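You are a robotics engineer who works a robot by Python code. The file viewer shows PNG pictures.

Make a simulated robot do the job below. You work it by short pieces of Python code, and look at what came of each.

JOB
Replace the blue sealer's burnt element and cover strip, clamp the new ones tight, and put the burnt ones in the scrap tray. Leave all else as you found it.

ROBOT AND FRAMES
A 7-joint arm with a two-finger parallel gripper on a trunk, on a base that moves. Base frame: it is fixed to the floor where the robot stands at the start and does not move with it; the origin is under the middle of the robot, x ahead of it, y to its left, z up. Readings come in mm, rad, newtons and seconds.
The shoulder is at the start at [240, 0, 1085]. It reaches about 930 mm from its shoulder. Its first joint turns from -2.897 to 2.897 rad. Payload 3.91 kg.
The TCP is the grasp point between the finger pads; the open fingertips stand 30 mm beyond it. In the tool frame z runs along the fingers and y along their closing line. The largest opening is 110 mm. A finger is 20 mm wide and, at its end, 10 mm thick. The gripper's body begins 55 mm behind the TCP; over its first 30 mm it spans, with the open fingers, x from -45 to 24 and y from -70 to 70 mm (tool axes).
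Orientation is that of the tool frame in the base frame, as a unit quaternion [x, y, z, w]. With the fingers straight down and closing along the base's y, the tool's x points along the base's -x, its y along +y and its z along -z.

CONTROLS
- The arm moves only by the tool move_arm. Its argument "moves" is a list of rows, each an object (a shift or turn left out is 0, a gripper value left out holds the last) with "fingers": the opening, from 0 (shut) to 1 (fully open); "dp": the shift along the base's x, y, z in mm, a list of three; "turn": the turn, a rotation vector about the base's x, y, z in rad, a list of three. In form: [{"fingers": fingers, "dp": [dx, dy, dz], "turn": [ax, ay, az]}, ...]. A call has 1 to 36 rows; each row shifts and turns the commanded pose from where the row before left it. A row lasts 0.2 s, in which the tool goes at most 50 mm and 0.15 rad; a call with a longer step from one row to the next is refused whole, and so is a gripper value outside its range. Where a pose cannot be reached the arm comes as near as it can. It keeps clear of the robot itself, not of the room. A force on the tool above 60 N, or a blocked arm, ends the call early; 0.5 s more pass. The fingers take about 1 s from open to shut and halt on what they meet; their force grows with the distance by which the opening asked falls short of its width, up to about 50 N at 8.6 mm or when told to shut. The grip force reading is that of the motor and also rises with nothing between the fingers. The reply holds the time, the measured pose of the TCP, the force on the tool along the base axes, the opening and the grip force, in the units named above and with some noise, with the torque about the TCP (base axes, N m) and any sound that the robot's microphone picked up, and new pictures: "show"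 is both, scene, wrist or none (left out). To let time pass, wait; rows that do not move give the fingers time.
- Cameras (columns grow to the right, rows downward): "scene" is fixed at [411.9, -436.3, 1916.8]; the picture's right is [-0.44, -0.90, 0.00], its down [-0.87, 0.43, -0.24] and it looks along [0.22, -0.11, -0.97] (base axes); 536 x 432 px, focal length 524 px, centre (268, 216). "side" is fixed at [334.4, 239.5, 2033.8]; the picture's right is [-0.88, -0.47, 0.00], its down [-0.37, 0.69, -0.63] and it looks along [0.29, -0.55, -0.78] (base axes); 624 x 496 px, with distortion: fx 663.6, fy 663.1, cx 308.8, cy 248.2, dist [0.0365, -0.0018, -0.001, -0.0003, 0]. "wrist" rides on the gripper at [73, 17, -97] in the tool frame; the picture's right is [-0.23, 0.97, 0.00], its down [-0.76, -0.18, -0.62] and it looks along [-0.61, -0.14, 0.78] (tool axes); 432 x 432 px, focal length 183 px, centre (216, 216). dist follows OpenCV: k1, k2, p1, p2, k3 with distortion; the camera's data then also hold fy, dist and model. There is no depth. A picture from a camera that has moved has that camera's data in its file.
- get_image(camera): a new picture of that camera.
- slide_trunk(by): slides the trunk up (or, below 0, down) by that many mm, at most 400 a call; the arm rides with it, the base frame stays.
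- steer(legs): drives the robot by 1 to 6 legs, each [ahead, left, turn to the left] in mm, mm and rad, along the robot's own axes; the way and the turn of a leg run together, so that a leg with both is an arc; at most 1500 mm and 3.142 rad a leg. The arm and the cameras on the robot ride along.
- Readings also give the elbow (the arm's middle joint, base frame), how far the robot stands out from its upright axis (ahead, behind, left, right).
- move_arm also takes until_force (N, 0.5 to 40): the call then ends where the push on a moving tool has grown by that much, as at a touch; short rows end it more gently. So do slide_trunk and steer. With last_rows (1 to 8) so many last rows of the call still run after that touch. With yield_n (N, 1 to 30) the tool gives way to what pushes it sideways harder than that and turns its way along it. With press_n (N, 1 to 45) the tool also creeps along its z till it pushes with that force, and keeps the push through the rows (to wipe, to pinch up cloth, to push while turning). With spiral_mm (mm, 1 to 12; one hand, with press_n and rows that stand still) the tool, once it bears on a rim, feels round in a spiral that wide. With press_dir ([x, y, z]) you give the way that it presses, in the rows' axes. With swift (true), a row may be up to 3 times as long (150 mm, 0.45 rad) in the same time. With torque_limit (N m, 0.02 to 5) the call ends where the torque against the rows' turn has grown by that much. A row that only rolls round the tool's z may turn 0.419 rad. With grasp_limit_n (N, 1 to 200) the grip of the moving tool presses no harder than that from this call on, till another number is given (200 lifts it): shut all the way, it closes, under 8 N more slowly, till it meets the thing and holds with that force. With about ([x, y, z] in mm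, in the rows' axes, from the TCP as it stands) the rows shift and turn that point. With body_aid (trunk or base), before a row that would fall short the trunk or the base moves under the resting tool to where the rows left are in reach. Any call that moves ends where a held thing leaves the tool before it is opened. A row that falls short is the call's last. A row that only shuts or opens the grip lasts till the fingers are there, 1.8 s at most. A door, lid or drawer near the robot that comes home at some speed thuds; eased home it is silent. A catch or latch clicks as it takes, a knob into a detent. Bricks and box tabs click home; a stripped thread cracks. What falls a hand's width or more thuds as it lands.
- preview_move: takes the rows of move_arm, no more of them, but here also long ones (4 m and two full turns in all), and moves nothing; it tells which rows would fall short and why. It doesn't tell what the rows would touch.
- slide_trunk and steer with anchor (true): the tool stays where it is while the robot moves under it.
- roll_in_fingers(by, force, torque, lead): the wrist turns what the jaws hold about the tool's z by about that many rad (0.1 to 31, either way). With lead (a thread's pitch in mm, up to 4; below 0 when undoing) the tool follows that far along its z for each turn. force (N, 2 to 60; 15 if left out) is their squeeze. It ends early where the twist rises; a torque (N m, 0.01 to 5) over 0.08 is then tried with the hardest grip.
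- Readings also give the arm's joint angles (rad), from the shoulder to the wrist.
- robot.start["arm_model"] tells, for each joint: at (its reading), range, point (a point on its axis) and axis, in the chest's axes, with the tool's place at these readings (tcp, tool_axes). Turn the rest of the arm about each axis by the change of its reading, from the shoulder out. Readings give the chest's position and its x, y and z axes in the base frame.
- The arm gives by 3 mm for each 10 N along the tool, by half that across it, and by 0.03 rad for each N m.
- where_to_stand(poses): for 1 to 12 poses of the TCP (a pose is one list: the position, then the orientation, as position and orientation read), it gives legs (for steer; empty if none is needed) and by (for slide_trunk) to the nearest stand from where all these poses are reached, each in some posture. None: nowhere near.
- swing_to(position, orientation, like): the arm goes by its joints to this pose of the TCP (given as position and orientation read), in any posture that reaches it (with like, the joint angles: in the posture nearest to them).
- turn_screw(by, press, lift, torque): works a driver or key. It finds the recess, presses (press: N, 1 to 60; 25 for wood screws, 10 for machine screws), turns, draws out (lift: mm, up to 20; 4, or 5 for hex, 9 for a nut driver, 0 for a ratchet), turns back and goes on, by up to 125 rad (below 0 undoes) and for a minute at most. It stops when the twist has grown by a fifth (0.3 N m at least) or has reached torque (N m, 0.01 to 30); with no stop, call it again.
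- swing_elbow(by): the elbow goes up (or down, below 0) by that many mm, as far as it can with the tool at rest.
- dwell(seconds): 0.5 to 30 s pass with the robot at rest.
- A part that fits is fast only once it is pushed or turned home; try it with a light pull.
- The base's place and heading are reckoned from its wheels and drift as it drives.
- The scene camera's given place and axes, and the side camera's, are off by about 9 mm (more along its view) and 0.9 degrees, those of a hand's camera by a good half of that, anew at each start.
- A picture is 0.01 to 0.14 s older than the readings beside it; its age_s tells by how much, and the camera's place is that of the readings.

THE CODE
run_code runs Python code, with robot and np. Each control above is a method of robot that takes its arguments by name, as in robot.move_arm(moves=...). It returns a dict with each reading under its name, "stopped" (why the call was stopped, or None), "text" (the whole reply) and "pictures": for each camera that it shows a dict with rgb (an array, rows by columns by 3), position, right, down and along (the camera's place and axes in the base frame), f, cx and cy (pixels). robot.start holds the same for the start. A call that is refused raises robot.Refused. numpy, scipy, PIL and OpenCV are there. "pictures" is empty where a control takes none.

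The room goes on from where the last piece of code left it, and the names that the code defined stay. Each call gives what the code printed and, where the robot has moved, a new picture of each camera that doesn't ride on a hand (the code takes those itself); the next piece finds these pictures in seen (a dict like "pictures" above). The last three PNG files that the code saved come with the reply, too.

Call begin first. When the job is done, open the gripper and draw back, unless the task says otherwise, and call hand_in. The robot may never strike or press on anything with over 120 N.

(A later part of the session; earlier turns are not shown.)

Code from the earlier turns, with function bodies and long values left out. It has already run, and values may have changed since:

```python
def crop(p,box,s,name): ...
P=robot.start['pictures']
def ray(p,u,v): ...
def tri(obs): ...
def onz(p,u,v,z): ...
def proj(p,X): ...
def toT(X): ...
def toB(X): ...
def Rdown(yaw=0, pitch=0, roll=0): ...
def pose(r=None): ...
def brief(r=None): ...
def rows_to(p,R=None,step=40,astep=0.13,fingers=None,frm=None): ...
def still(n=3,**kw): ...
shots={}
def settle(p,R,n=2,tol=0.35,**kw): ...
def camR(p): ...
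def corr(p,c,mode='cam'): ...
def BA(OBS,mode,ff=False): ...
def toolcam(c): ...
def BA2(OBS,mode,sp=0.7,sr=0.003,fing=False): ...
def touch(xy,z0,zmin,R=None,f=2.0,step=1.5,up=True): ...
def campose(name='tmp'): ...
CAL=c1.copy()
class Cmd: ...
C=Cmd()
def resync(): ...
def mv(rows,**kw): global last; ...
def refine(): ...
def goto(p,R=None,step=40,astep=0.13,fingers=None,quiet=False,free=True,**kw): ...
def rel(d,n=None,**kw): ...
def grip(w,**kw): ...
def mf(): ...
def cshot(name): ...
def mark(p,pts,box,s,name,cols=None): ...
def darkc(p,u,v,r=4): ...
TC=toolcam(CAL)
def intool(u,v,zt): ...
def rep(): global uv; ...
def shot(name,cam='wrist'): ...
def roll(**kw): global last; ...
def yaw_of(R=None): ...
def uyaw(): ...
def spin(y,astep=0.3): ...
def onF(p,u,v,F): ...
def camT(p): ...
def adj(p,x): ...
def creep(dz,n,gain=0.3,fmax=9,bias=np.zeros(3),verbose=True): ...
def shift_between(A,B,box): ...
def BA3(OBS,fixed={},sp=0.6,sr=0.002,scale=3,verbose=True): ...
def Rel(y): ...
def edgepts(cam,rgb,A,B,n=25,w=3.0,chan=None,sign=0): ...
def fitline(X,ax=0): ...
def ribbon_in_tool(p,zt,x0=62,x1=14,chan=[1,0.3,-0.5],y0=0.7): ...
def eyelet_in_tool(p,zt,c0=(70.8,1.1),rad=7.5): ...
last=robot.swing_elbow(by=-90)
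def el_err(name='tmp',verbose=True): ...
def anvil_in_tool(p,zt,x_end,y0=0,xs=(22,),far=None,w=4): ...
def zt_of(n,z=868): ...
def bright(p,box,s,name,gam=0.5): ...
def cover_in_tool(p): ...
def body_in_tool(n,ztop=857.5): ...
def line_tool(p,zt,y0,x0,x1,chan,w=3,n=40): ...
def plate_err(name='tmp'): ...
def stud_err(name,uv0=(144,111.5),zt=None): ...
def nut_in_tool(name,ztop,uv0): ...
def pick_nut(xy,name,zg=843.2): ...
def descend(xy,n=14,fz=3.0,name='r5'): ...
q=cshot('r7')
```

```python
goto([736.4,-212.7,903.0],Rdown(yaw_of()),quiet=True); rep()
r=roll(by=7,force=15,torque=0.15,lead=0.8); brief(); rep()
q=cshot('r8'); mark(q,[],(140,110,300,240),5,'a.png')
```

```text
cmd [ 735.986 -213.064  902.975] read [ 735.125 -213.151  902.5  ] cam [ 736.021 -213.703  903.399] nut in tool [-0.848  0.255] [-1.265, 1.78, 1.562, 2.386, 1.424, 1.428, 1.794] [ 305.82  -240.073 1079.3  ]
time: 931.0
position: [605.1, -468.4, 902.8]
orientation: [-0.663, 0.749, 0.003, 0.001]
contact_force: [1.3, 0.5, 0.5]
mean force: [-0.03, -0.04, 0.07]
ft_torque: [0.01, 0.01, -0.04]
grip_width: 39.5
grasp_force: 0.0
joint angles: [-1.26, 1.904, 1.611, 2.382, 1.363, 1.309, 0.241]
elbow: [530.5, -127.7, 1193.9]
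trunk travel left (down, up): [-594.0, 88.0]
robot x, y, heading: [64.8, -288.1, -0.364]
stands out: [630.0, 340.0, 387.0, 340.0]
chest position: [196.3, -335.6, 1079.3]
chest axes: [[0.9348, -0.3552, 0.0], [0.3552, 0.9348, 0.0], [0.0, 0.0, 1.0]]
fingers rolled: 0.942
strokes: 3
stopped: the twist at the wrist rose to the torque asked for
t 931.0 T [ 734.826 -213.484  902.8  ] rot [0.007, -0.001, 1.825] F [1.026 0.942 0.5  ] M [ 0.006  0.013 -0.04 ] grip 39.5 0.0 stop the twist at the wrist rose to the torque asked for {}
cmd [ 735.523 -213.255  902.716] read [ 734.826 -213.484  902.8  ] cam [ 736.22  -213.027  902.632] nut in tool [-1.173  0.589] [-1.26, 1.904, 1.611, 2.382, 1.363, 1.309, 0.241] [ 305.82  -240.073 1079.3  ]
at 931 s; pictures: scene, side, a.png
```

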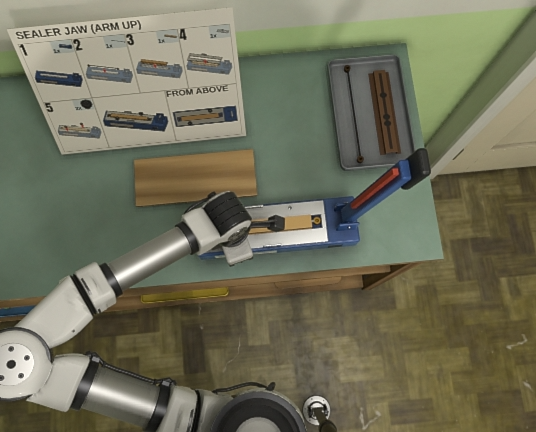

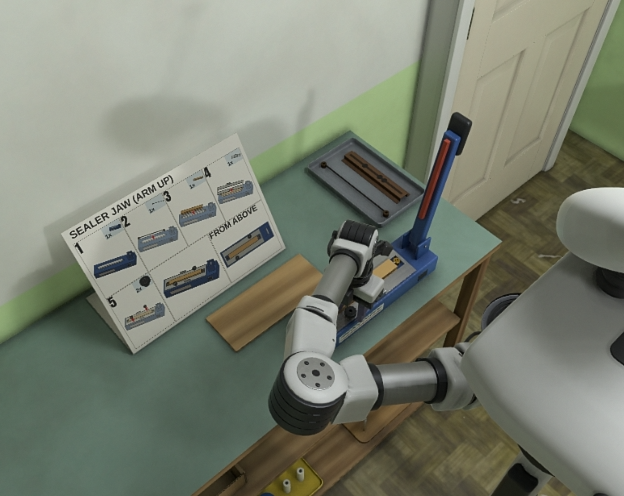

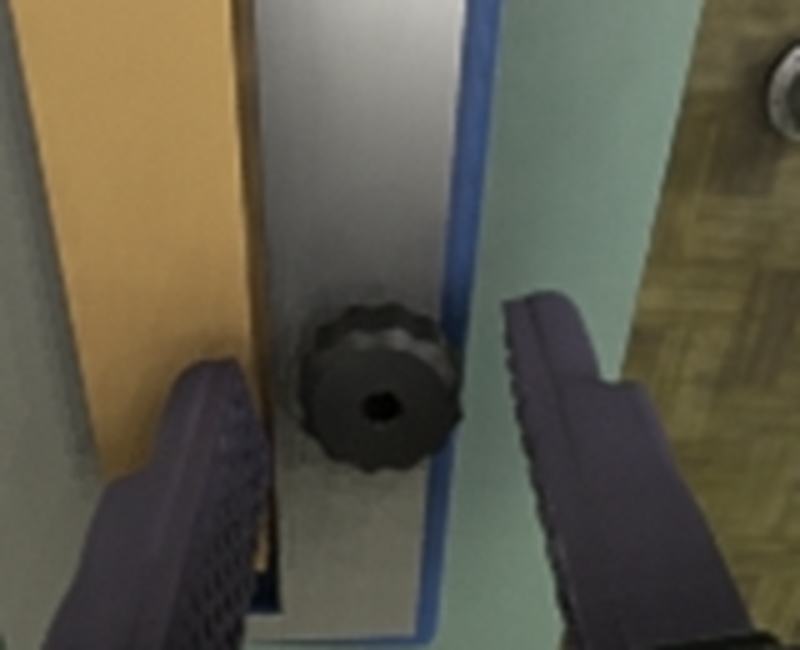

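```python
grip(44); goto([736.4,-212.7,945],Rdown(yaw_of()),step=10,quiet=True); spin(0,0.25)
goto([734.6,-61,945],Rdown(0),quiet=True); goto([734.6,-61,865],Rdown(0),step=15,quiet=True)
NS=pick_nut([734.6,-61],'s3')
goto([735,-61,950],Rdown(0),step=20,quiet=True)
goto([804,-332.7,950],Rdown(0),step=25,quiet=True); goto([804,-332.7,940],Rdown(0),step=5)
q=cshot('s4'); mark(q,[[804,-332.7,874.4],[804,-332.7,862]],(180,130,260,215),10,'a.png')
```

```text
[-1.198 -0.468 46.386]
[-0.574  0.822 22.181] 842.8811363498128
t 945.9 T [734.913 -62.289 841.9  ] rot [-0.001, -0.004, -0.0] F [-0.578 -0.443  0.1  ] M [-0.015 -0.017  0.02 ] grip 24.9 19.2 stop None {}
held at [-0.764 -0.13  22.181]
t 954.1 T [ 803.726 -331.637  940.   ] rot [-0.003, -0.005, -0.0] F [0.262 0.426 0.1  ] M [-0.022  0.002  0.   ] grip 24.9 19.7 stop None {}
   cmd [ 803.953 -332.539  940.027] [-0.0, -0.0, 0.0]
at 954 s; pictures: scene, side, a.png
```

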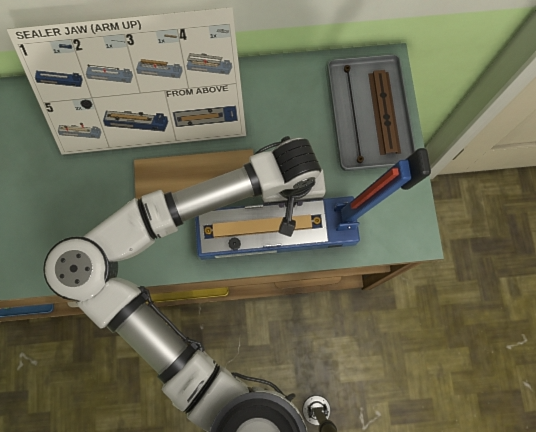

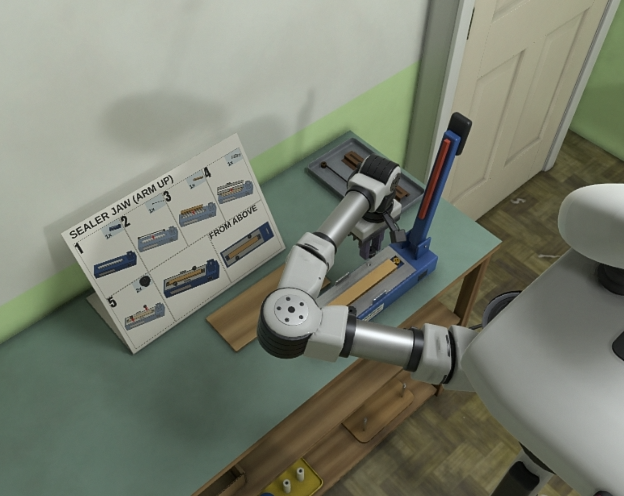

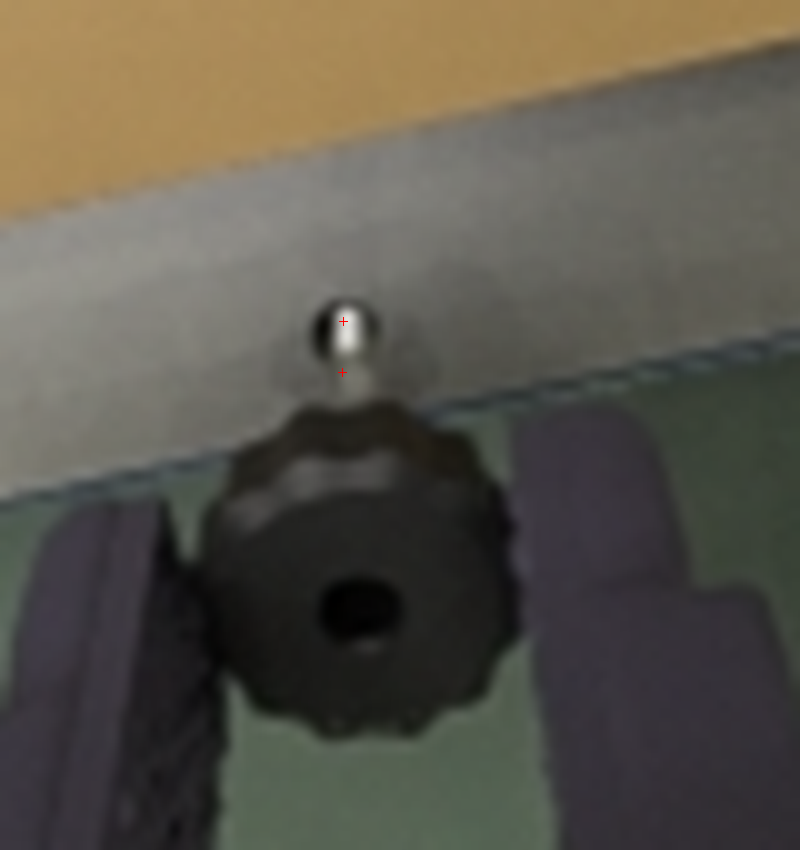

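```python
s1=intool(180+34.9,130+33.1,zt_of('s4',862.5)); s2=intool(180+35.0,130+38.3,zt_of('s4',874.6)); print(s1,s2,NS)
q=corr(shots['s4'],CAL); t=(q['tcp']+q['tcp2'])/2; sw=t+q['R2'].apply((s1+s2)/2); print(sw)
tgt=np.array([sw[0]+NS[0],sw[1]-NS[1]]); print(tgt)
goto([*tgt,925],Rdown(0),step=4,quiet=True); goto([*tgt,918],Rdown(0),step=2,until_force=2)
q=descend(None,n=15); mark(q,[],(140,110,300,240),5,'a.png')
```

```text
[-1.171 -0.96  77.713] [-1.345 -0.853 65.613] [-0.764 -0.13  22.181]
[ 805.067 -332.482  868.556]
[ 804.303 -332.353]
t 957.4 T [ 803.875 -331.471  917.5  ] rot [-0.001, -0.004, 0.002] F [ 0.541  0.536 -0.4  ] M [ 0.004 -0.009  0.   ] grip 24.9 19.3 stop None {}
   cmd [ 804.322 -332.3    918.021] [-0.0, -0.0, 0.0]
[ 803.201 -331.393  916.882] [ 0.022 -0.002 -0.27 ] [-0.011  0.028  0.   ]
[ 801.898 -331.317  915.92 ] [-0.017  0.015 -0.31 ] [ 0.022 -0.002  0.01 ]
[ 804.149 -332.362  915.35 ] [ 0.044 -0.466  1.15 ] [-0.015 -0.017  0.   ]
[ 804.126 -332.859  912.975] [ 1.611 -3.181  1.88 ] [-0.132 -0.074  0.   ]
[ 804.668 -333.019  912.803] [ 1.003 -0.851  0.1  ] [-0.041 -0.005  0.02 ]
[ 806.379 -332.631  911.86 ] [-1.053 -0.437 -0.02 ] [-0.026  0.011  0.   ]
[ 805.564 -332.084  909.552] [-0.739 -0.388 -0.01 ] [-0.043  0.026 -0.01 ]
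[ 804.195 -332.873  909.477] [ 0.188 -0.259 -0.18 ] [-0.015 -0.017  0.04 ]
[ 804.185 -332.877  909.47 ] [ 0.595 -0.335  0.17 ] [-0.03  -0.033  0.03 ]
[ 804.146 -332.154  908.573] [0.034 0.024 0.1  ] [-0.05  -0.009  0.   ]
[ 804.671 -332.653  908.019] [-0.778 -0.372  3.21 ] [-0.019 -0.007  0.02 ]
at 970 s; pictures: scene, side, a.png
```

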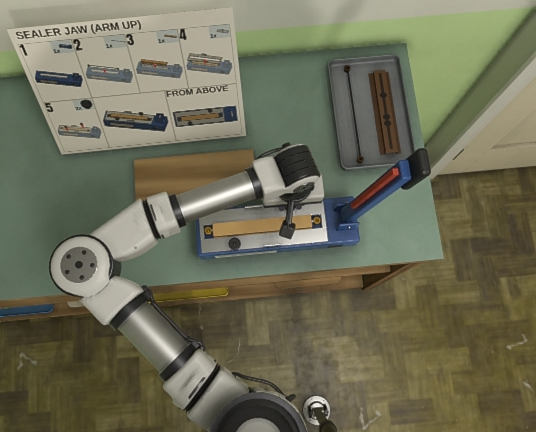

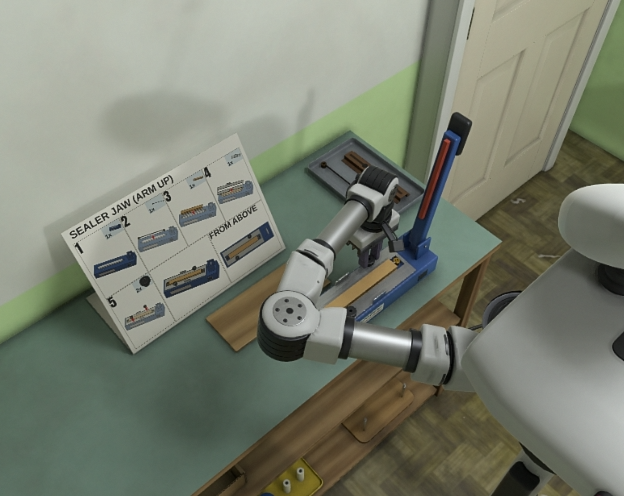

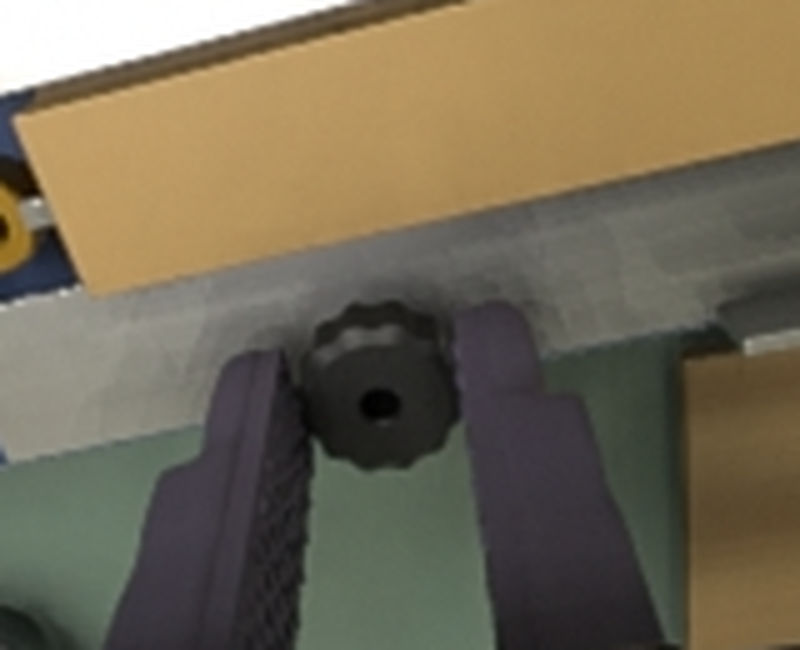

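```python
rel([-0.3,0,-0.7]); print(mf()); q=cshot('s5'); print((q['tcp']+q['tcp2'])/2)
rel([0,0,0.6]); print(mf())
uv=(215.6,190.3)
r=roll(by=14,force=15,torque=0.15,lead=0.8); brief(); rep()
q=cshot('s6'); mark(q,[],(140,110,300,240),5,'a.png')
```

```text
[-0.047  0.229  4.08 ]
[ 804.633 -332.739  907.628]
[-0.122  0.145  3.98 ]
time: 1030.1
position: [626.4, -602.7, 907.2]
orientation: [-0.61, 0.792, -0.003, 0.004]
contact_force: [0.7, 0.1, -0.4]
mean force: [-0.06, -0.03, 0.09]
ft_torque: [0.0, -0.01, -0.01]
grip_width: 38.9
grasp_force: 0.1
joint angles: [-0.822, 1.866, 1.656, 2.14, 1.374, 1.344, 0.182]
elbow: [614.0, -248.4, 1185.0]
trunk travel left (down, up): [-600.0, 82.0]
robot x, y, heading: [64.8, -288.1, -0.364]
stands out: [694.0, 340.0, 340.0, 340.0]
chest position: [196.5, -336.1, 1086.5]
chest axes: [[0.9348, -0.3552, 0.0], [0.3552, 0.9348, 0.0], [0.0, 0.0, 1.0]]
fingers rolled: 13.998
strokes: 6
t 1030.1 T [ 803.953 -330.58   907.2  ] rot [-0.005, -0.01, 1.689] F [ 0.614  0.35  -0.4  ] M [ 0.004 -0.009 -0.01 ] grip 38.9 0.1 stop None {}
cmd [ 804.315 -330.751  907.539] read [ 803.953 -330.58   907.2  ] cam [ 804.676 -330.922  907.878] nut in tool [0.583 2.248] [-0.822, 1.866, 1.656, 2.14, 1.374, 1.344, 0.182] [ 306.19  -240.465 1086.5  ]
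at 1030 s; pictures: scene, side, a.png
```

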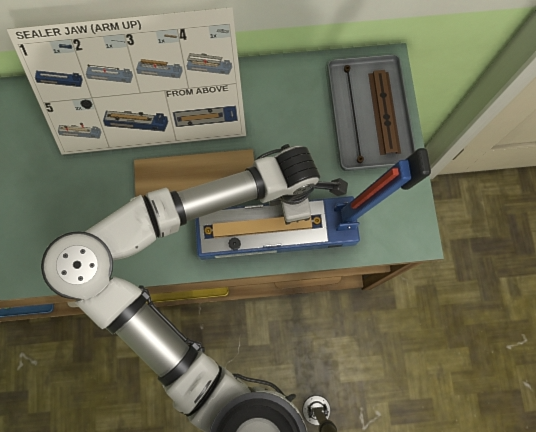

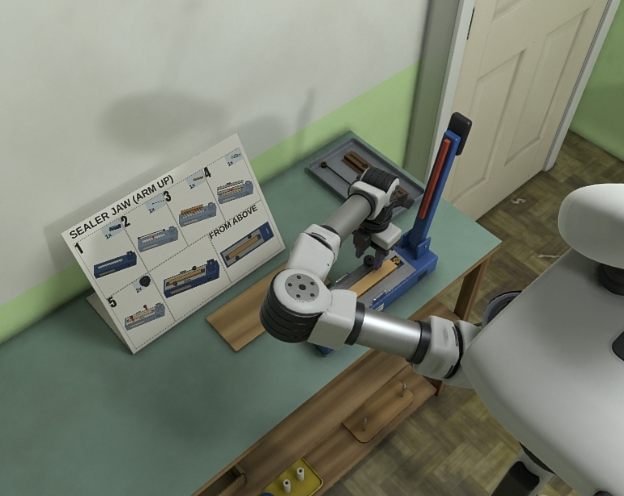

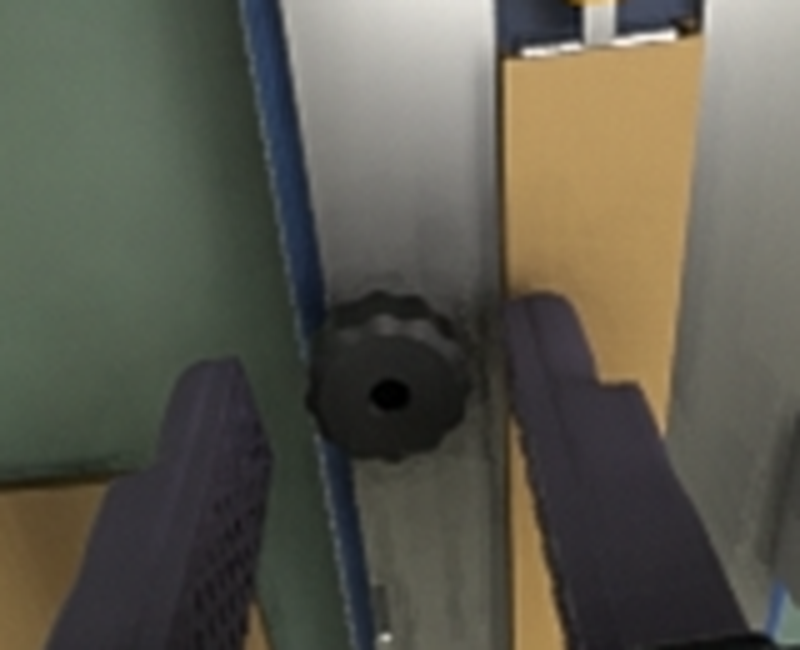

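```python
a=shot('sc','scene'); print('sealer shift',shift_between(P['scene']['rgb'],a['rgb'],(300,225,375,255)),shift_between(P['scene']['rgb'],a['rgb'],(188,236,225,266)))
p=shots['s6']; z=zt_of('s6',0); 
e=[intool(140+u/5,110+v/5,z-869.9) for u,v in ((506,60),(508,290),(515,630))]; print(z,e)
for zn in (881,882.5,884,885.5): print(zn,intool(*uv,z-zn))
bright(p,(185,155,250,215),14,'a.png',0.6)
```

```text
sealer shift [0.97 0.34] [0.5  0.48]
907.5389498029915 [array([38.693, 26.753, 37.639]), array([ 6.173, 22.404, 37.639]), array([-67.977,  13.33 ,  37.639])]
881 [-1.817  1.756 26.539]
882.5 [-0.967  1.93  25.039]
884 [-0.118  2.104 23.539]
885.5 [ 0.731  2.279 22.039]
at 1030 s; pictures: a.png
```

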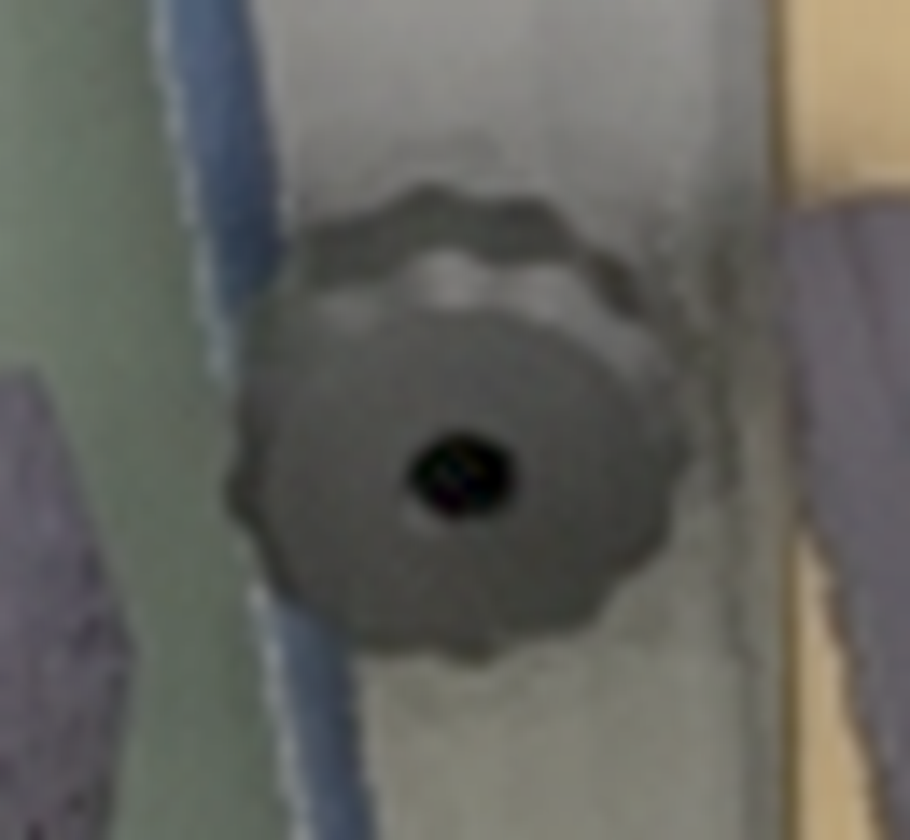

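```python
def recentre(zn,zt_goal,n=3):
    global uv
    goto([C.p[0],C.p[1],zn+zt_goal],Rdown(yaw_of()),quiet=True)
    for it in range(n):
        q=cshot('tmp'); z=zt_of('tmp',zn); uv=darkc(shots['tmp'],*uv); s=intool(*uv,z); print('nut in tool',s,(q['tcp']+q['tcp2'])/2)
        if np.hypot(*s[:2])<0.7: break
        d=C.R.apply([s[0],s[1],0]); rel([d[0],d[1],0]); still(3)
recentre(883.5,22.3)
r=roll(by=14,force=15,torque=0.15,lead=0.8); brief(); rep()
q=cshot('s7'); mark(q,[],(140,110,300,240),5,'a.png')
```

```text
nut in tool [-1.126  0.814 23.13 ] [ 803.672 -331.751  906.63 ]
nut in tool [ 0.253  0.142 23.297] [ 802.847 -330.844  906.797]
time: 1082.4
position: [625.7, -604.2, 909.5]
orientation: [0.069, 0.998, 0.004, 0.005]
contact_force: [0.1, 0.3, -0.2]
mean force: [0.34, -0.48, 0.41]
ft_torque: [0.01, 0.0, 0.01]
grip_width: 37.4
grasp_force: 0.1
joint angles: [-0.822, 1.784, 1.607, 2.136, 1.417, 1.436, 1.616]
elbow: [622.1, -245.7, 1161.4]
trunk travel left (down, up): [-600.0, 82.0]
robot x, y, heading: [64.8, -288.1, -0.364]
stands out: [684.0, 340.0, 340.0, 340.0]
chest position: [196.5, -336.1, 1086.5]
chest axes: [[0.9348, -0.3552, 0.0], [0.3552, 0.9348, 0.0], [0.0, 0.0, 1.0]]
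fingers rolled: 13.998
strokes: 6
t 1082.4 T [ 803.853 -332.232  909.5  ] rot [0.01, -0.008, 0.238] F [-0.017  0.316 -0.2  ] M [0.009 0.004 0.01 ] grip 37.4 0.1 stop None {}
cmd [ 804.177 -332.74   909.781] read [ 803.853 -332.232  909.5  ] cam [ 804.5   -333.248  910.062] nut in tool [ 1.416 -0.011] [-0.822, 1.784, 1.607, 2.136, 1.417, 1.436, 1.616] [ 306.19  -240.465 1086.5  ]
at 1082 s; pictures: scene, side, a.png
```

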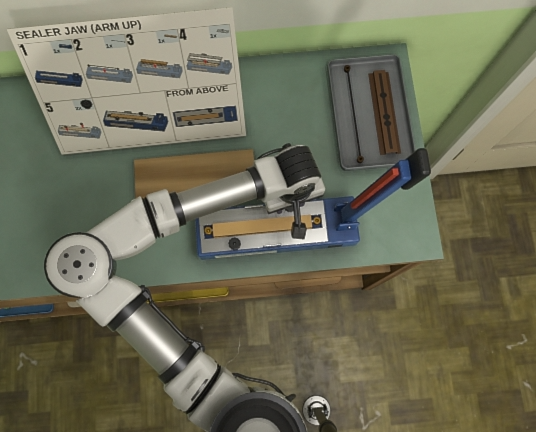

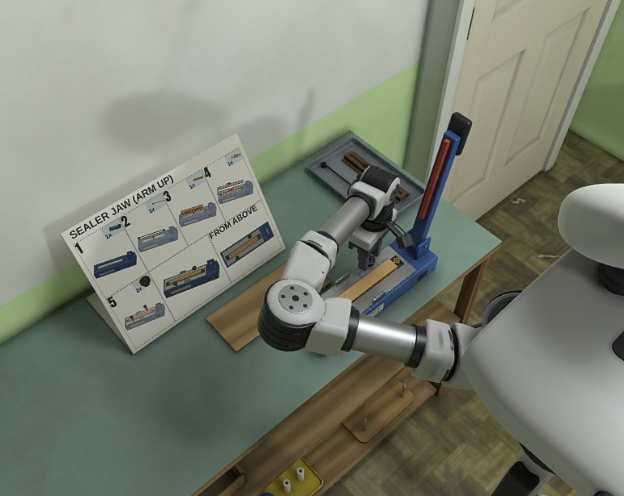

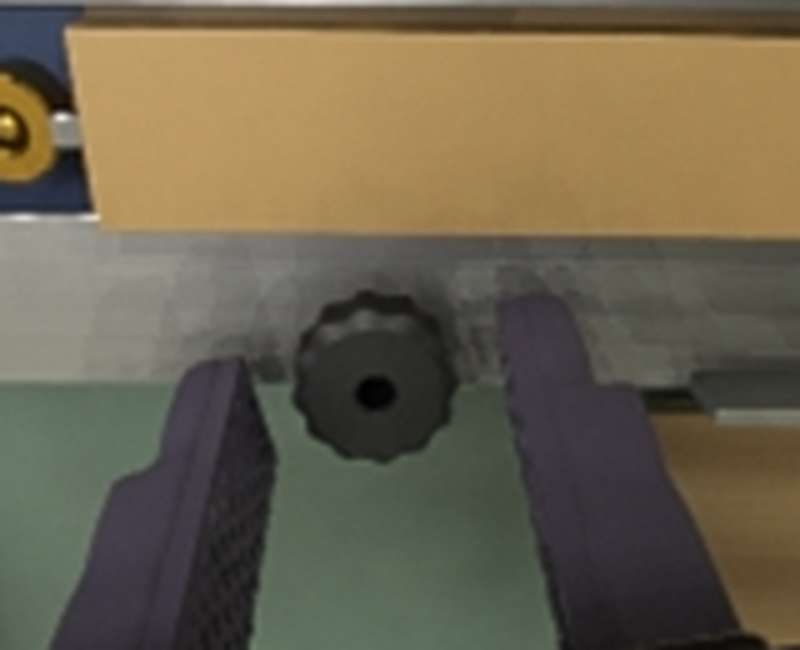

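```python
p=shots['s7']; z=zt_of('s7',0)
e=np.array([intool(140+u/5,110+v/5,z-870.2) for u,v in ((110,231),(400,235),(750,240))]); print(e)
c=np.polyfit(e[:,1],e[:,0],1)
for zn in (881,882.5,884,885.5,887): 
    s=intool(*uv,z-zn); print(zn,s,(np.polyval(c,s[1])-s[0])/np.hypot(1,c[0]))
# same measure for the nut when it was tight at the start
p=shots['nB']; z=zt_of('nB',0); e=np.array([intool(140+u/6,110+v/6,z-870.7) for u,v in ((105,377),(500,285),(900,197))]); c=np.polyfit(e[:,1],e[:,0],1); u0=darkc(p,216.3,191.5)
for zn in (880,881,882.5): 
    s=intool(*u0,z-zn); print('start',zn,s,(np.polyval(c,s[1])-s[0])/np.hypot(1,c[0]))
grip(60); goto([C.p[0],C.p[1],935],Rdown(0),step=10,quiet=True)
goto([790,-300,925],Rdown(0,0.3),step=15,quiet=True); q=cshot('s8'); bright(q,(90,100,330,240),5,'a.png',0.7)
```

```text
[[ 28.4   -35.221  39.581]
 [ 17.823   7.673  39.581]
 [  4.947  59.781  39.581]]
881 [-2.207 -0.886 28.781] 21.490150734576236
882.5 [-1.369 -0.683 27.281] 20.627406635279517
884 [-0.53  -0.481 25.781] 19.764662535982826
885.5 [ 0.309 -0.279 24.281] 18.90191843668612
887 [ 1.147 -0.076 22.781] 18.039174337389415
start 880 [-1.777  0.192 22.557] 21.344548939346076
start 881 [-1.193  0.325 21.557] 20.760249043645953
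start 882.5 [-0.316  0.525 20.057] 19.883799200095773
at 1087 s; pictures: scene, side, a.png
```

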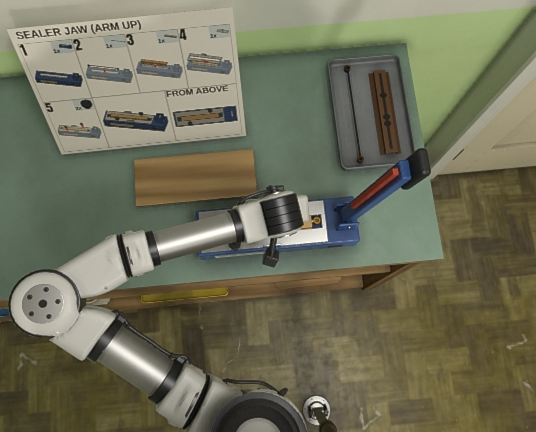

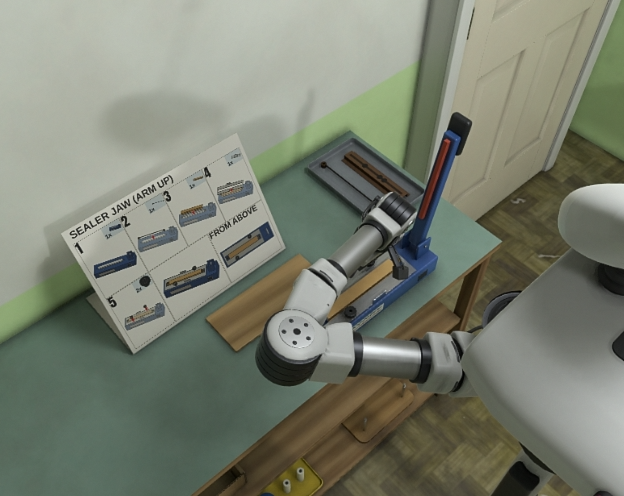

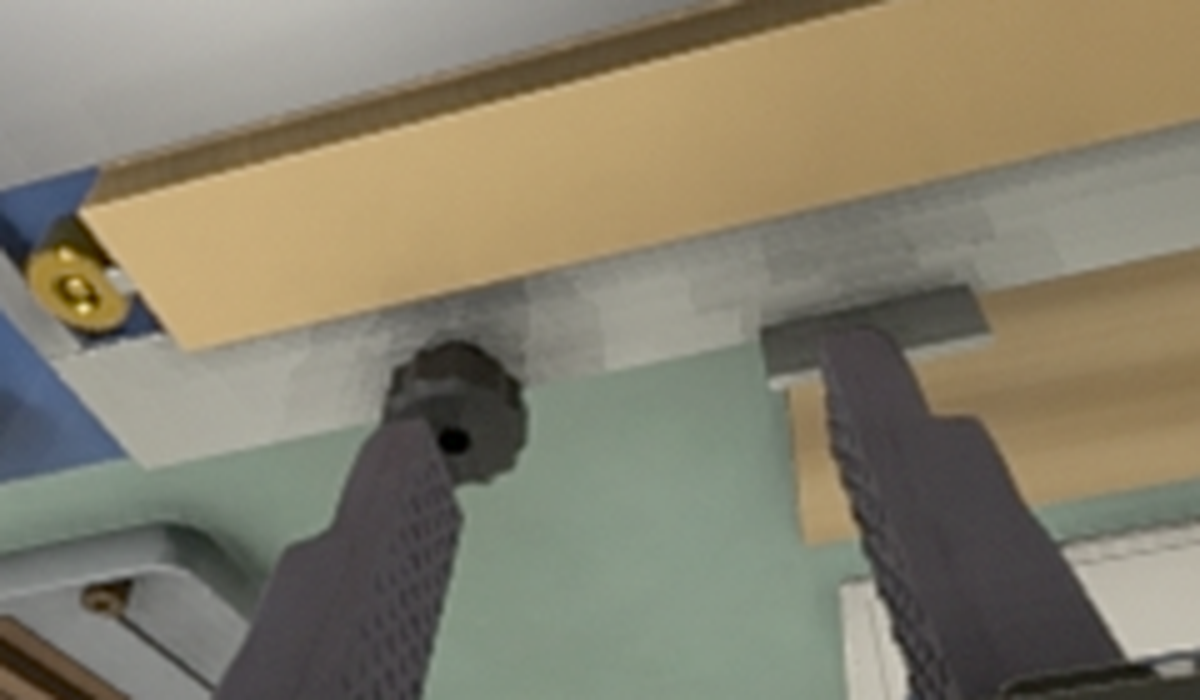

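```python
goto([790,-300,940],Rdown(0),step=15,quiet=True); grip(0,grasp_limit_n=15)
def probe(xy,z0,zmin,yaw=0,up=930):
    goto([xy[0],xy[1],up],Rdown(yaw),quiet=True); goto([xy[0],xy[1],z0],Rdown(yaw),step=6,quiet=True)
    n=int(min(36,np.ceil(z0-zmin))); r=mv([{'dp':[0,0,-(z0-zmin)/n]}]*n,until_force=2); zs=[]
    q=cshot('tmp'); zs+= [q['tcp'][2],q['tcp2'][2]]
    rel([0,0,-0.8]); f=mf(); q=cshot('tmp'); zs+=[q['tcp'][2],q['tcp2'][2]]
    print(xy,'surface z',np.array(zs)-30,'F',f,bool(r['stopped']))
    goto([xy[0],xy[1],up],Rdown(yaw),step=8,quiet=True); return np.mean(zs)-30
zB=probe([804,-332.5],921,908); zA=probe([736.4,-212.7],918,906)
z1=probe([802,-378],900,886); z2=probe([738,-365],900,886); z3=probe([802,-175],900,886); z4=probe([739,-165],900,886)
```

```text
[804, -332.5] surface z [885.5   887.573 885.6   887.539] F [0.4   0.104 2.23 ] True
[736.4, -212.7] surface z [880.    879.79  878.7   880.932] F [ 0.072 -0.154  0.02 ] True
[802, -378] surface z [866.4   866.589 866.4   866.681] F [-0.985  0.589  2.58 ] True
[738, -365] surface z [860.1   861.567 860.2   861.634] F [-1.569  0.542  3.16 ] True
[802, -175] surface z [866.3   866.515 866.    866.574] F [-0.004 -1.786  4.26 ] True
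[739, -165] surface z [860.6   861.158 860.7   861.21 ] F [-0.491  0.344  2.24 ] True
at 1146 s; pictures: scene, side
```

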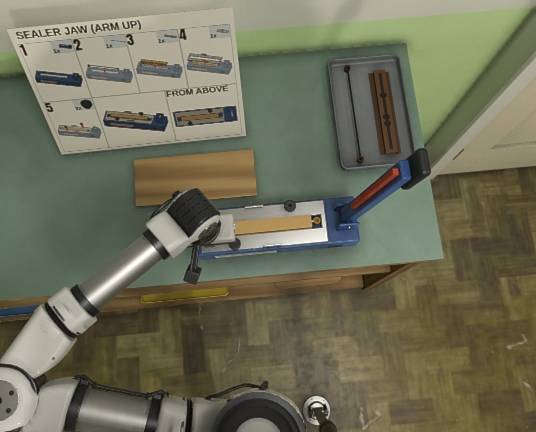

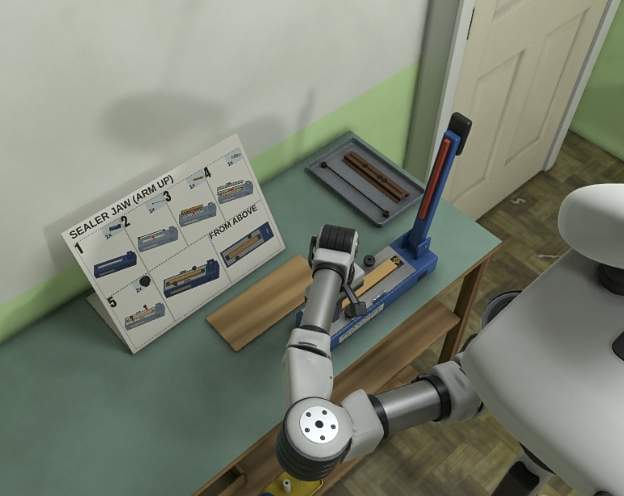

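```python
grip(44,grasp_limit_n=200)
def onto_nut(xy,zn,yaw=0):
    global uv
    goto([xy[0],xy[1],935],Rdown(yaw),quiet=True); goto([xy[0],xy[1],zn+36],Rdown(yaw),step=8,quiet=True)
    goto([xy[0],xy[1],zn+22.5],Rdown(yaw),step=2,until_force=3,quiet=True); uv=tuple(proj(TC,[0,0,22.5])); recentre(zn,22.5)
onto_nut([736.4,-212.7],880.0)
r=roll(by=-4.5,force=20,torque=1.0,lead=-0.8); brief(); rep()
grip(44); goto([C.p[0],C.p[1],940],Rdown(yaw_of()),step=10,quiet=True); spin(0,0.25)
grip(0,grasp_limit_n=15)
z3=probe([802,-175],902,886); z4=probe([739,-165],900,886); z1=probe([802,-378],902,886); zB=probe([804,-332.5],921,908)
```

```text
nut in tool [-0.698 -0.068 21.702] [ 735.818 -212.77   901.702]
nut in tool [ 0.378 -0.153 21.761] [ 738.315 -213.192  901.761]
time: 1176.7
position: [606.2, -468.6, 901.9]
orientation: [-0.472, 0.882, 0.001, 0.0]
contact_force: [0.0, -0.4, 0.2]
mean force: [-0.13, 0.05, -0.16]
ft_torque: [-0.01, 0.02, 0.0]
grip_width: 39.2
grasp_force: 0.1
joint angles: [-1.251, 1.499, 1.478, 2.386, 1.552, 1.688, 0.665]
elbow: [542.8, -112.2, 1063.2]
trunk travel left (down, up): [-602.0, 80.0]
robot x, y, heading: [64.8, -288.1, -0.364]
stands out: [630.0, 340.0, 397.0, 340.0]
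chest position: [196.5, -335.6, 1086.8]
chest axes: [[0.9348, -0.3552, 0.0], [0.3552, 0.9348, 0.0], [0.0, 0.0, 1.0]]
fingers rolled: -4.503
strokes: 3
t 1176.7 T [ 735.923 -213.266  901.9  ] rot [0.002, 0.0, 1.359] F [ 0.147 -0.372  0.2  ] M [-0.017  0.015  0.   ] grip 39.2 0.1 stop None {}
cmd [ 736.615 -213.313  902.079] read [ 735.923 -213.266  901.9  ] cam [ 737.308 -213.361  902.258] nut in tool [-1.181  0.265] [-1.251, 1.499, 1.478, 2.386, 1.552, 1.688, 0.665] [ 306.006 -240.    1086.8  ]
[802, -175] surface z [861.3   862.951 861.2   862.928] F [-0.036 -0.1    2.47 ] True
[739, -165] surface z [860.2   861.073 860.6   862.121] F [-0.166 -0.152  3.11 ] True
[802, -378] surface z [862.6   863.168 862.3   862.913] F [ 0.488 -0.011  1.94 ] True
[804, -332.5] surface z [883.9   885.121 883.8   885.07 ] F [-0.036  0.362  5.05 ] True
at 1223 s; pictures: scene, side
```

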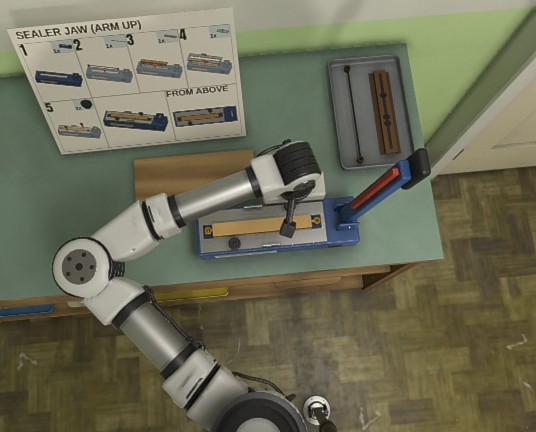

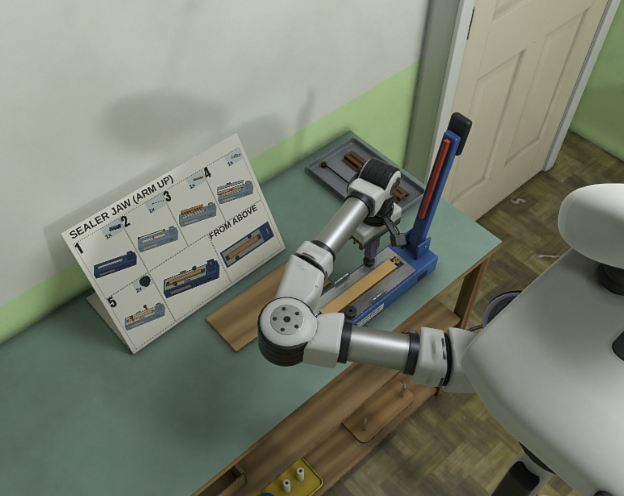

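```python
grip(44,grasp_limit_n=200)
onto_nut([804,-332.5],884.5)
grip(0,grasp_limit_n=20); print(mf())
for i in range(4):
    f=toT(last['mean force'])
    if f[2]>2: break
    rel([*np.clip(f[:2]*0.3,-0.7,0.7),-0.7]); print(mf())
r=roll(by=14,force=15,torque=0.1,lead=0.8); brief(); rep()
q=cshot('t1'); mark(q,[],(140,110,300,240),5,'a.png')
```

```text
nut in tool [-1.414 -0.39  22.223] [ 803.01  -331.964  906.723]
nut in tool [ 0.483 -0.227 22.433] [ 805.404 -332.438  906.933]
[ 0.11  -3.139  0.18 ]
[-0.113 -0.83   0.23 ]
[ 0.169 -0.073  2.55 ]
time: 1292.9
position: [626.5, -605.2, 904.5]
orientation: [-0.62, 0.784, 0.005, 0.006]
contact_force: [0.8, -0.7, -0.5]
mean force: [0.08, 0.15, -0.05]
ft_torque: [0.03, 0.02, -0.05]
grip_width: 39.3
grasp_force: 0.0
joint angles: [-0.806, 1.841, 1.655, 2.129, 1.384, 1.377, 0.15]
elbow: [617.8, -255.9, 1175.0]
trunk travel left (down, up): [-600.0, 82.0]
robot x, y, heading: [64.8, -288.1, -0.364]
stands out: [695.0, 340.0, 340.0, 340.0]
chest position: [195.9, -335.1, 1086.3]
chest axes: [[0.9348, -0.3552, 0.0], [0.3552, 0.9348, 0.0], [0.0, 0.0, 1.0]]
fingers rolled: 13.998
strokes: 6
t 1292.9 T [ 804.964 -332.869  904.5  ] rot [0.014, -0.011, 1.714] F [ 1.001 -0.357 -0.5  ] M [ 0.021  0.03  -0.05 ] grip 39.3 0.0 stop None {}
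cmd [ 804.614 -333.352  905.017] read [ 804.964 -332.869  904.5  ] cam [ 804.263 -333.835  905.535] nut in tool [-1.018  0.378] [-0.806, 1.841, 1.655, 2.129, 1.384, 1.377, 0.15] [ 305.264 -239.755 1086.3  ]
at 1293 s; pictures: scene, side, a.png
```

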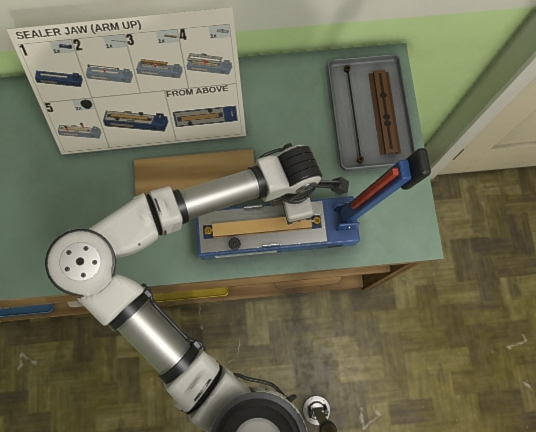

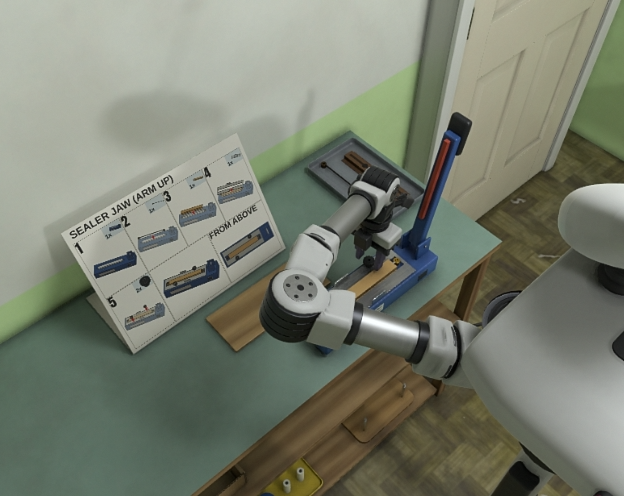

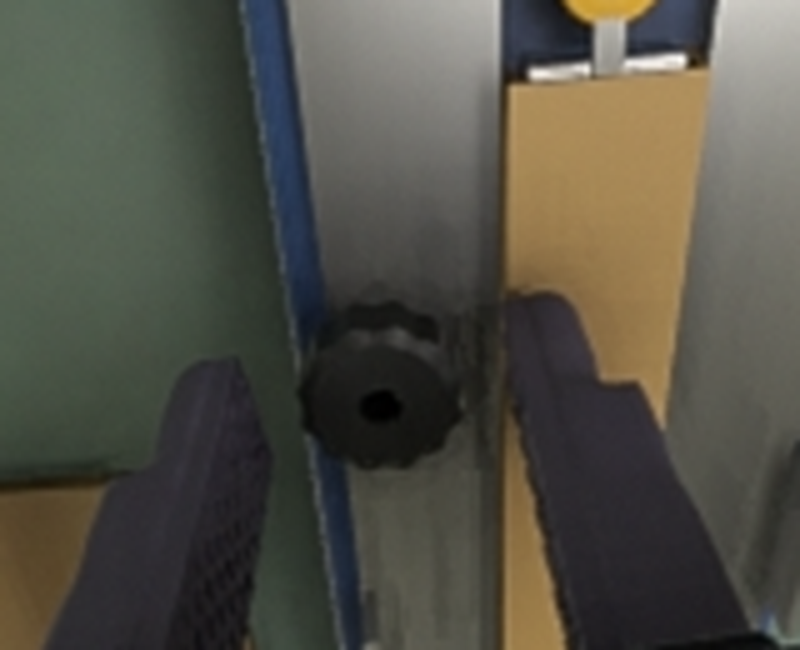

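```python
grip(44); goto([804,-332.7,945],Rdown(yaw_of()),step=10,quiet=True); grip(110)
goto([790,-275,945],Rdown(0.8),quiet=True); goto([800,-275,935],Rdown(0),quiet=True); q=cshot('u0'); mark(q,[],(0,0,432,290),3,'a.png')
goto([800,-340,925],Rdown(0),quiet=True); q=cshot('u1'); bright(q,(110,90,230,190),8,'b.png',0.8)
goto([800,-190,925],Rdown(0),quiet=True); q=cshot('u2'); bright(q,(190,70,310,170),8,'c.png',0.8)
```

```text
at 1306 s; pictures: scene, side, a.png, b.png, c.png
```

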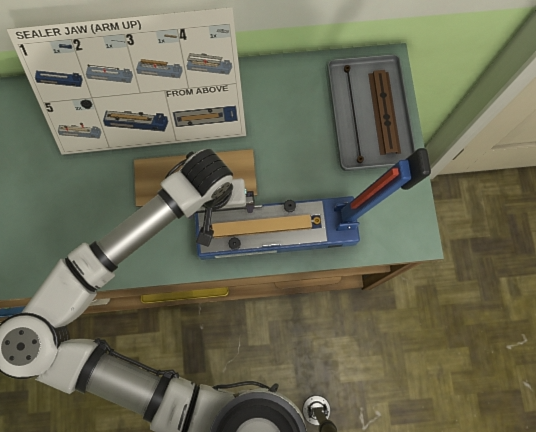

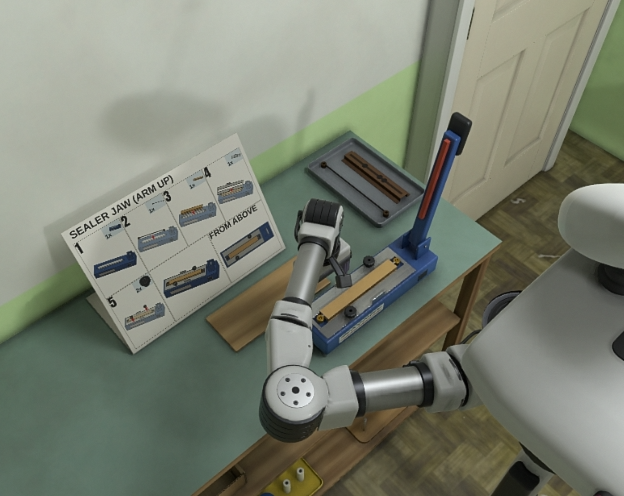

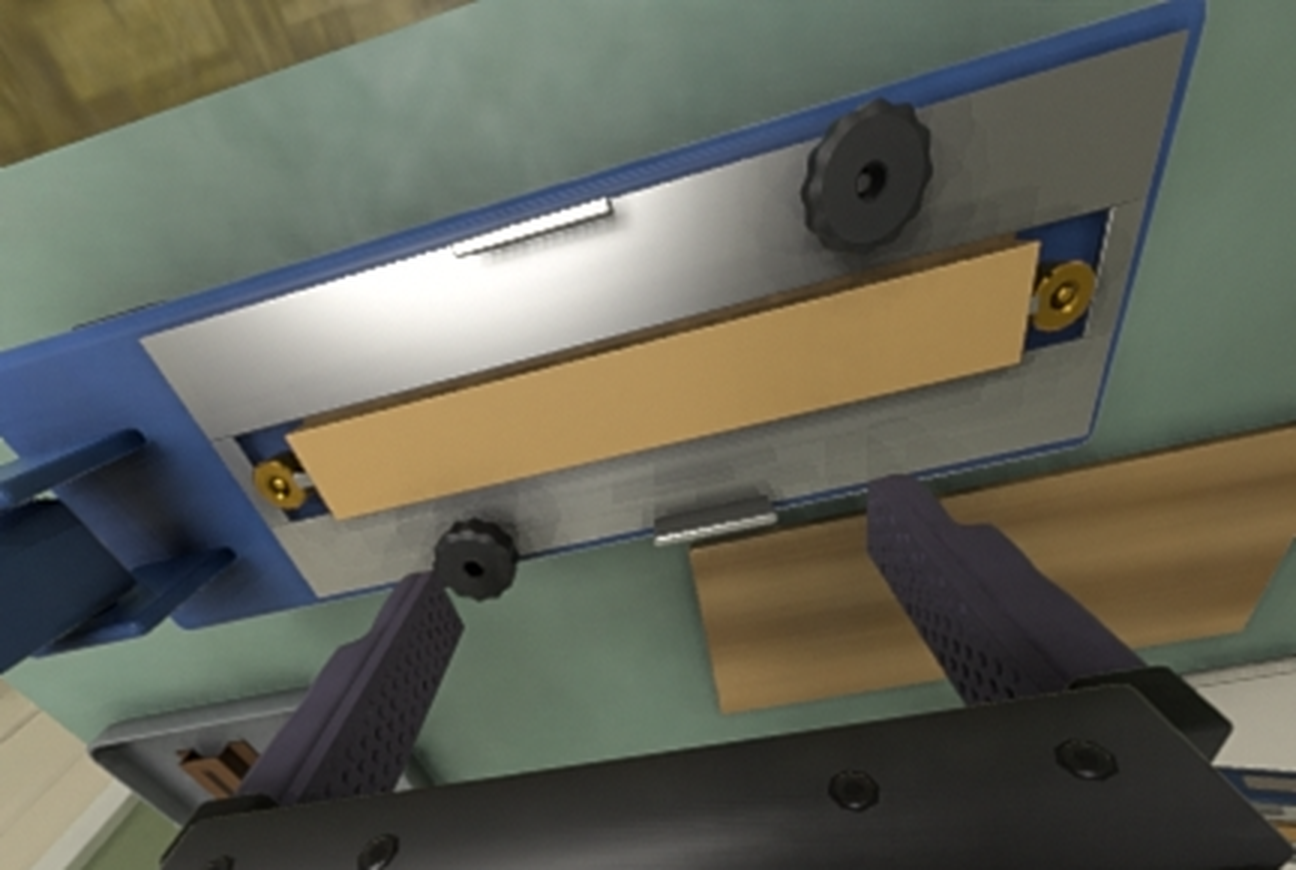

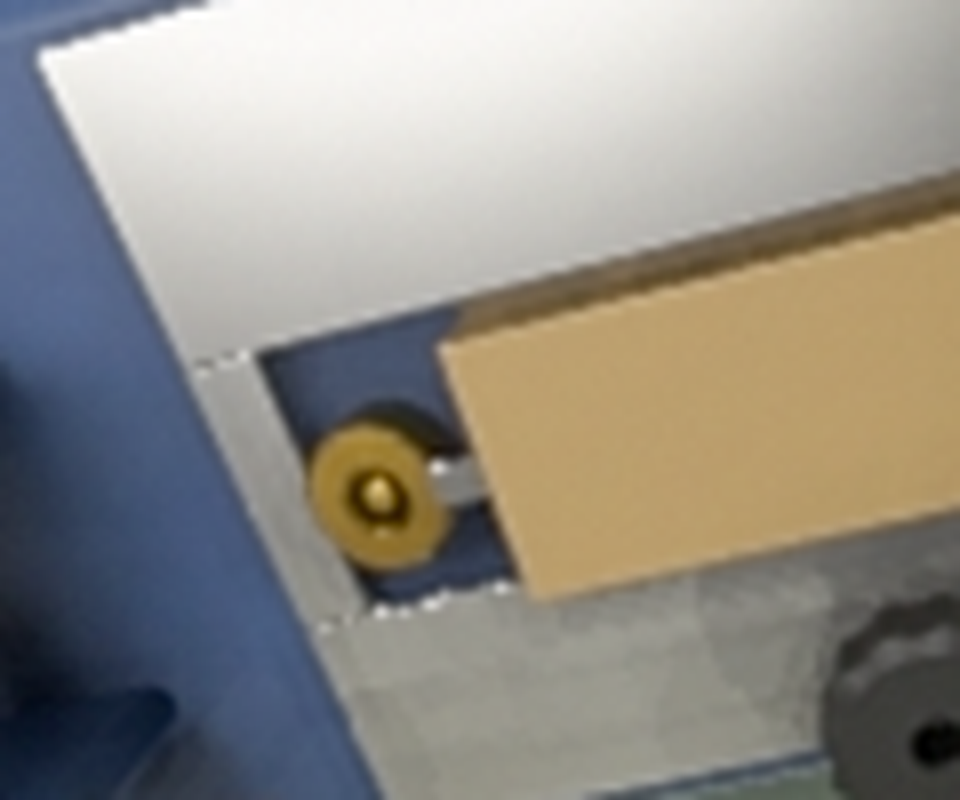

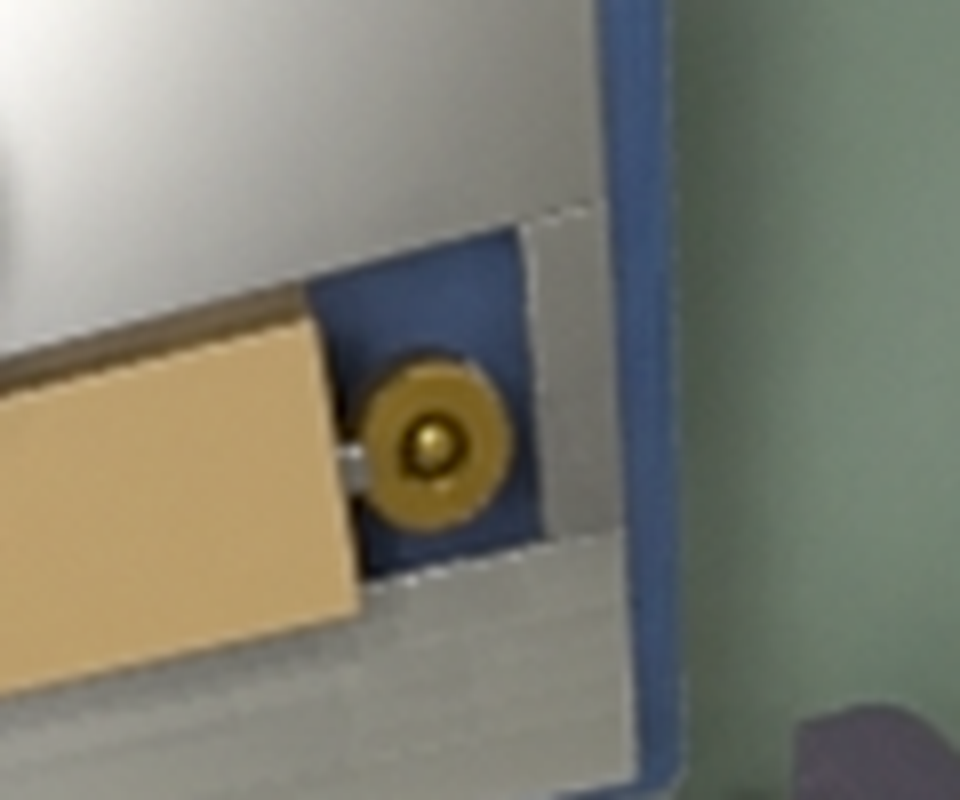

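```python
q=corr(shots['u1'],CAL); pr=onz(q,110+378/8,90+492/8,868); cr=[onz(q,110+u/8,90+v/8,870.3) for u,v in ((437,345),(535,601))]; print(pr,cr,(cr[0]+cr[1])/2-pr)
q=corr(shots['u2'],CAL); pl=onz(q,190+433/8,70+441/8,867); cl=[onz(q,190+u/8,70+v/8,869.3) for u,v in ((313,317),(360,613))]; print(pl,cl,(cl[0]+cl[1])/2-pl)
```

```text
[ 770.541 -386.105  868.   ] [array([ 757.843, -373.544,  870.3  ]), array([ 784.898, -373.443,  870.3  ])] [ 0.83  12.611  2.3  ]
[ 770.641 -159.511  867.   ] [array([ 757.16 , -169.136,  869.3  ]), array([ 784.662, -169.244,  869.3  ])] [ 0.269 -9.68   2.3  ]
at 1306 s; pictures: none, as the robot has not moved
```

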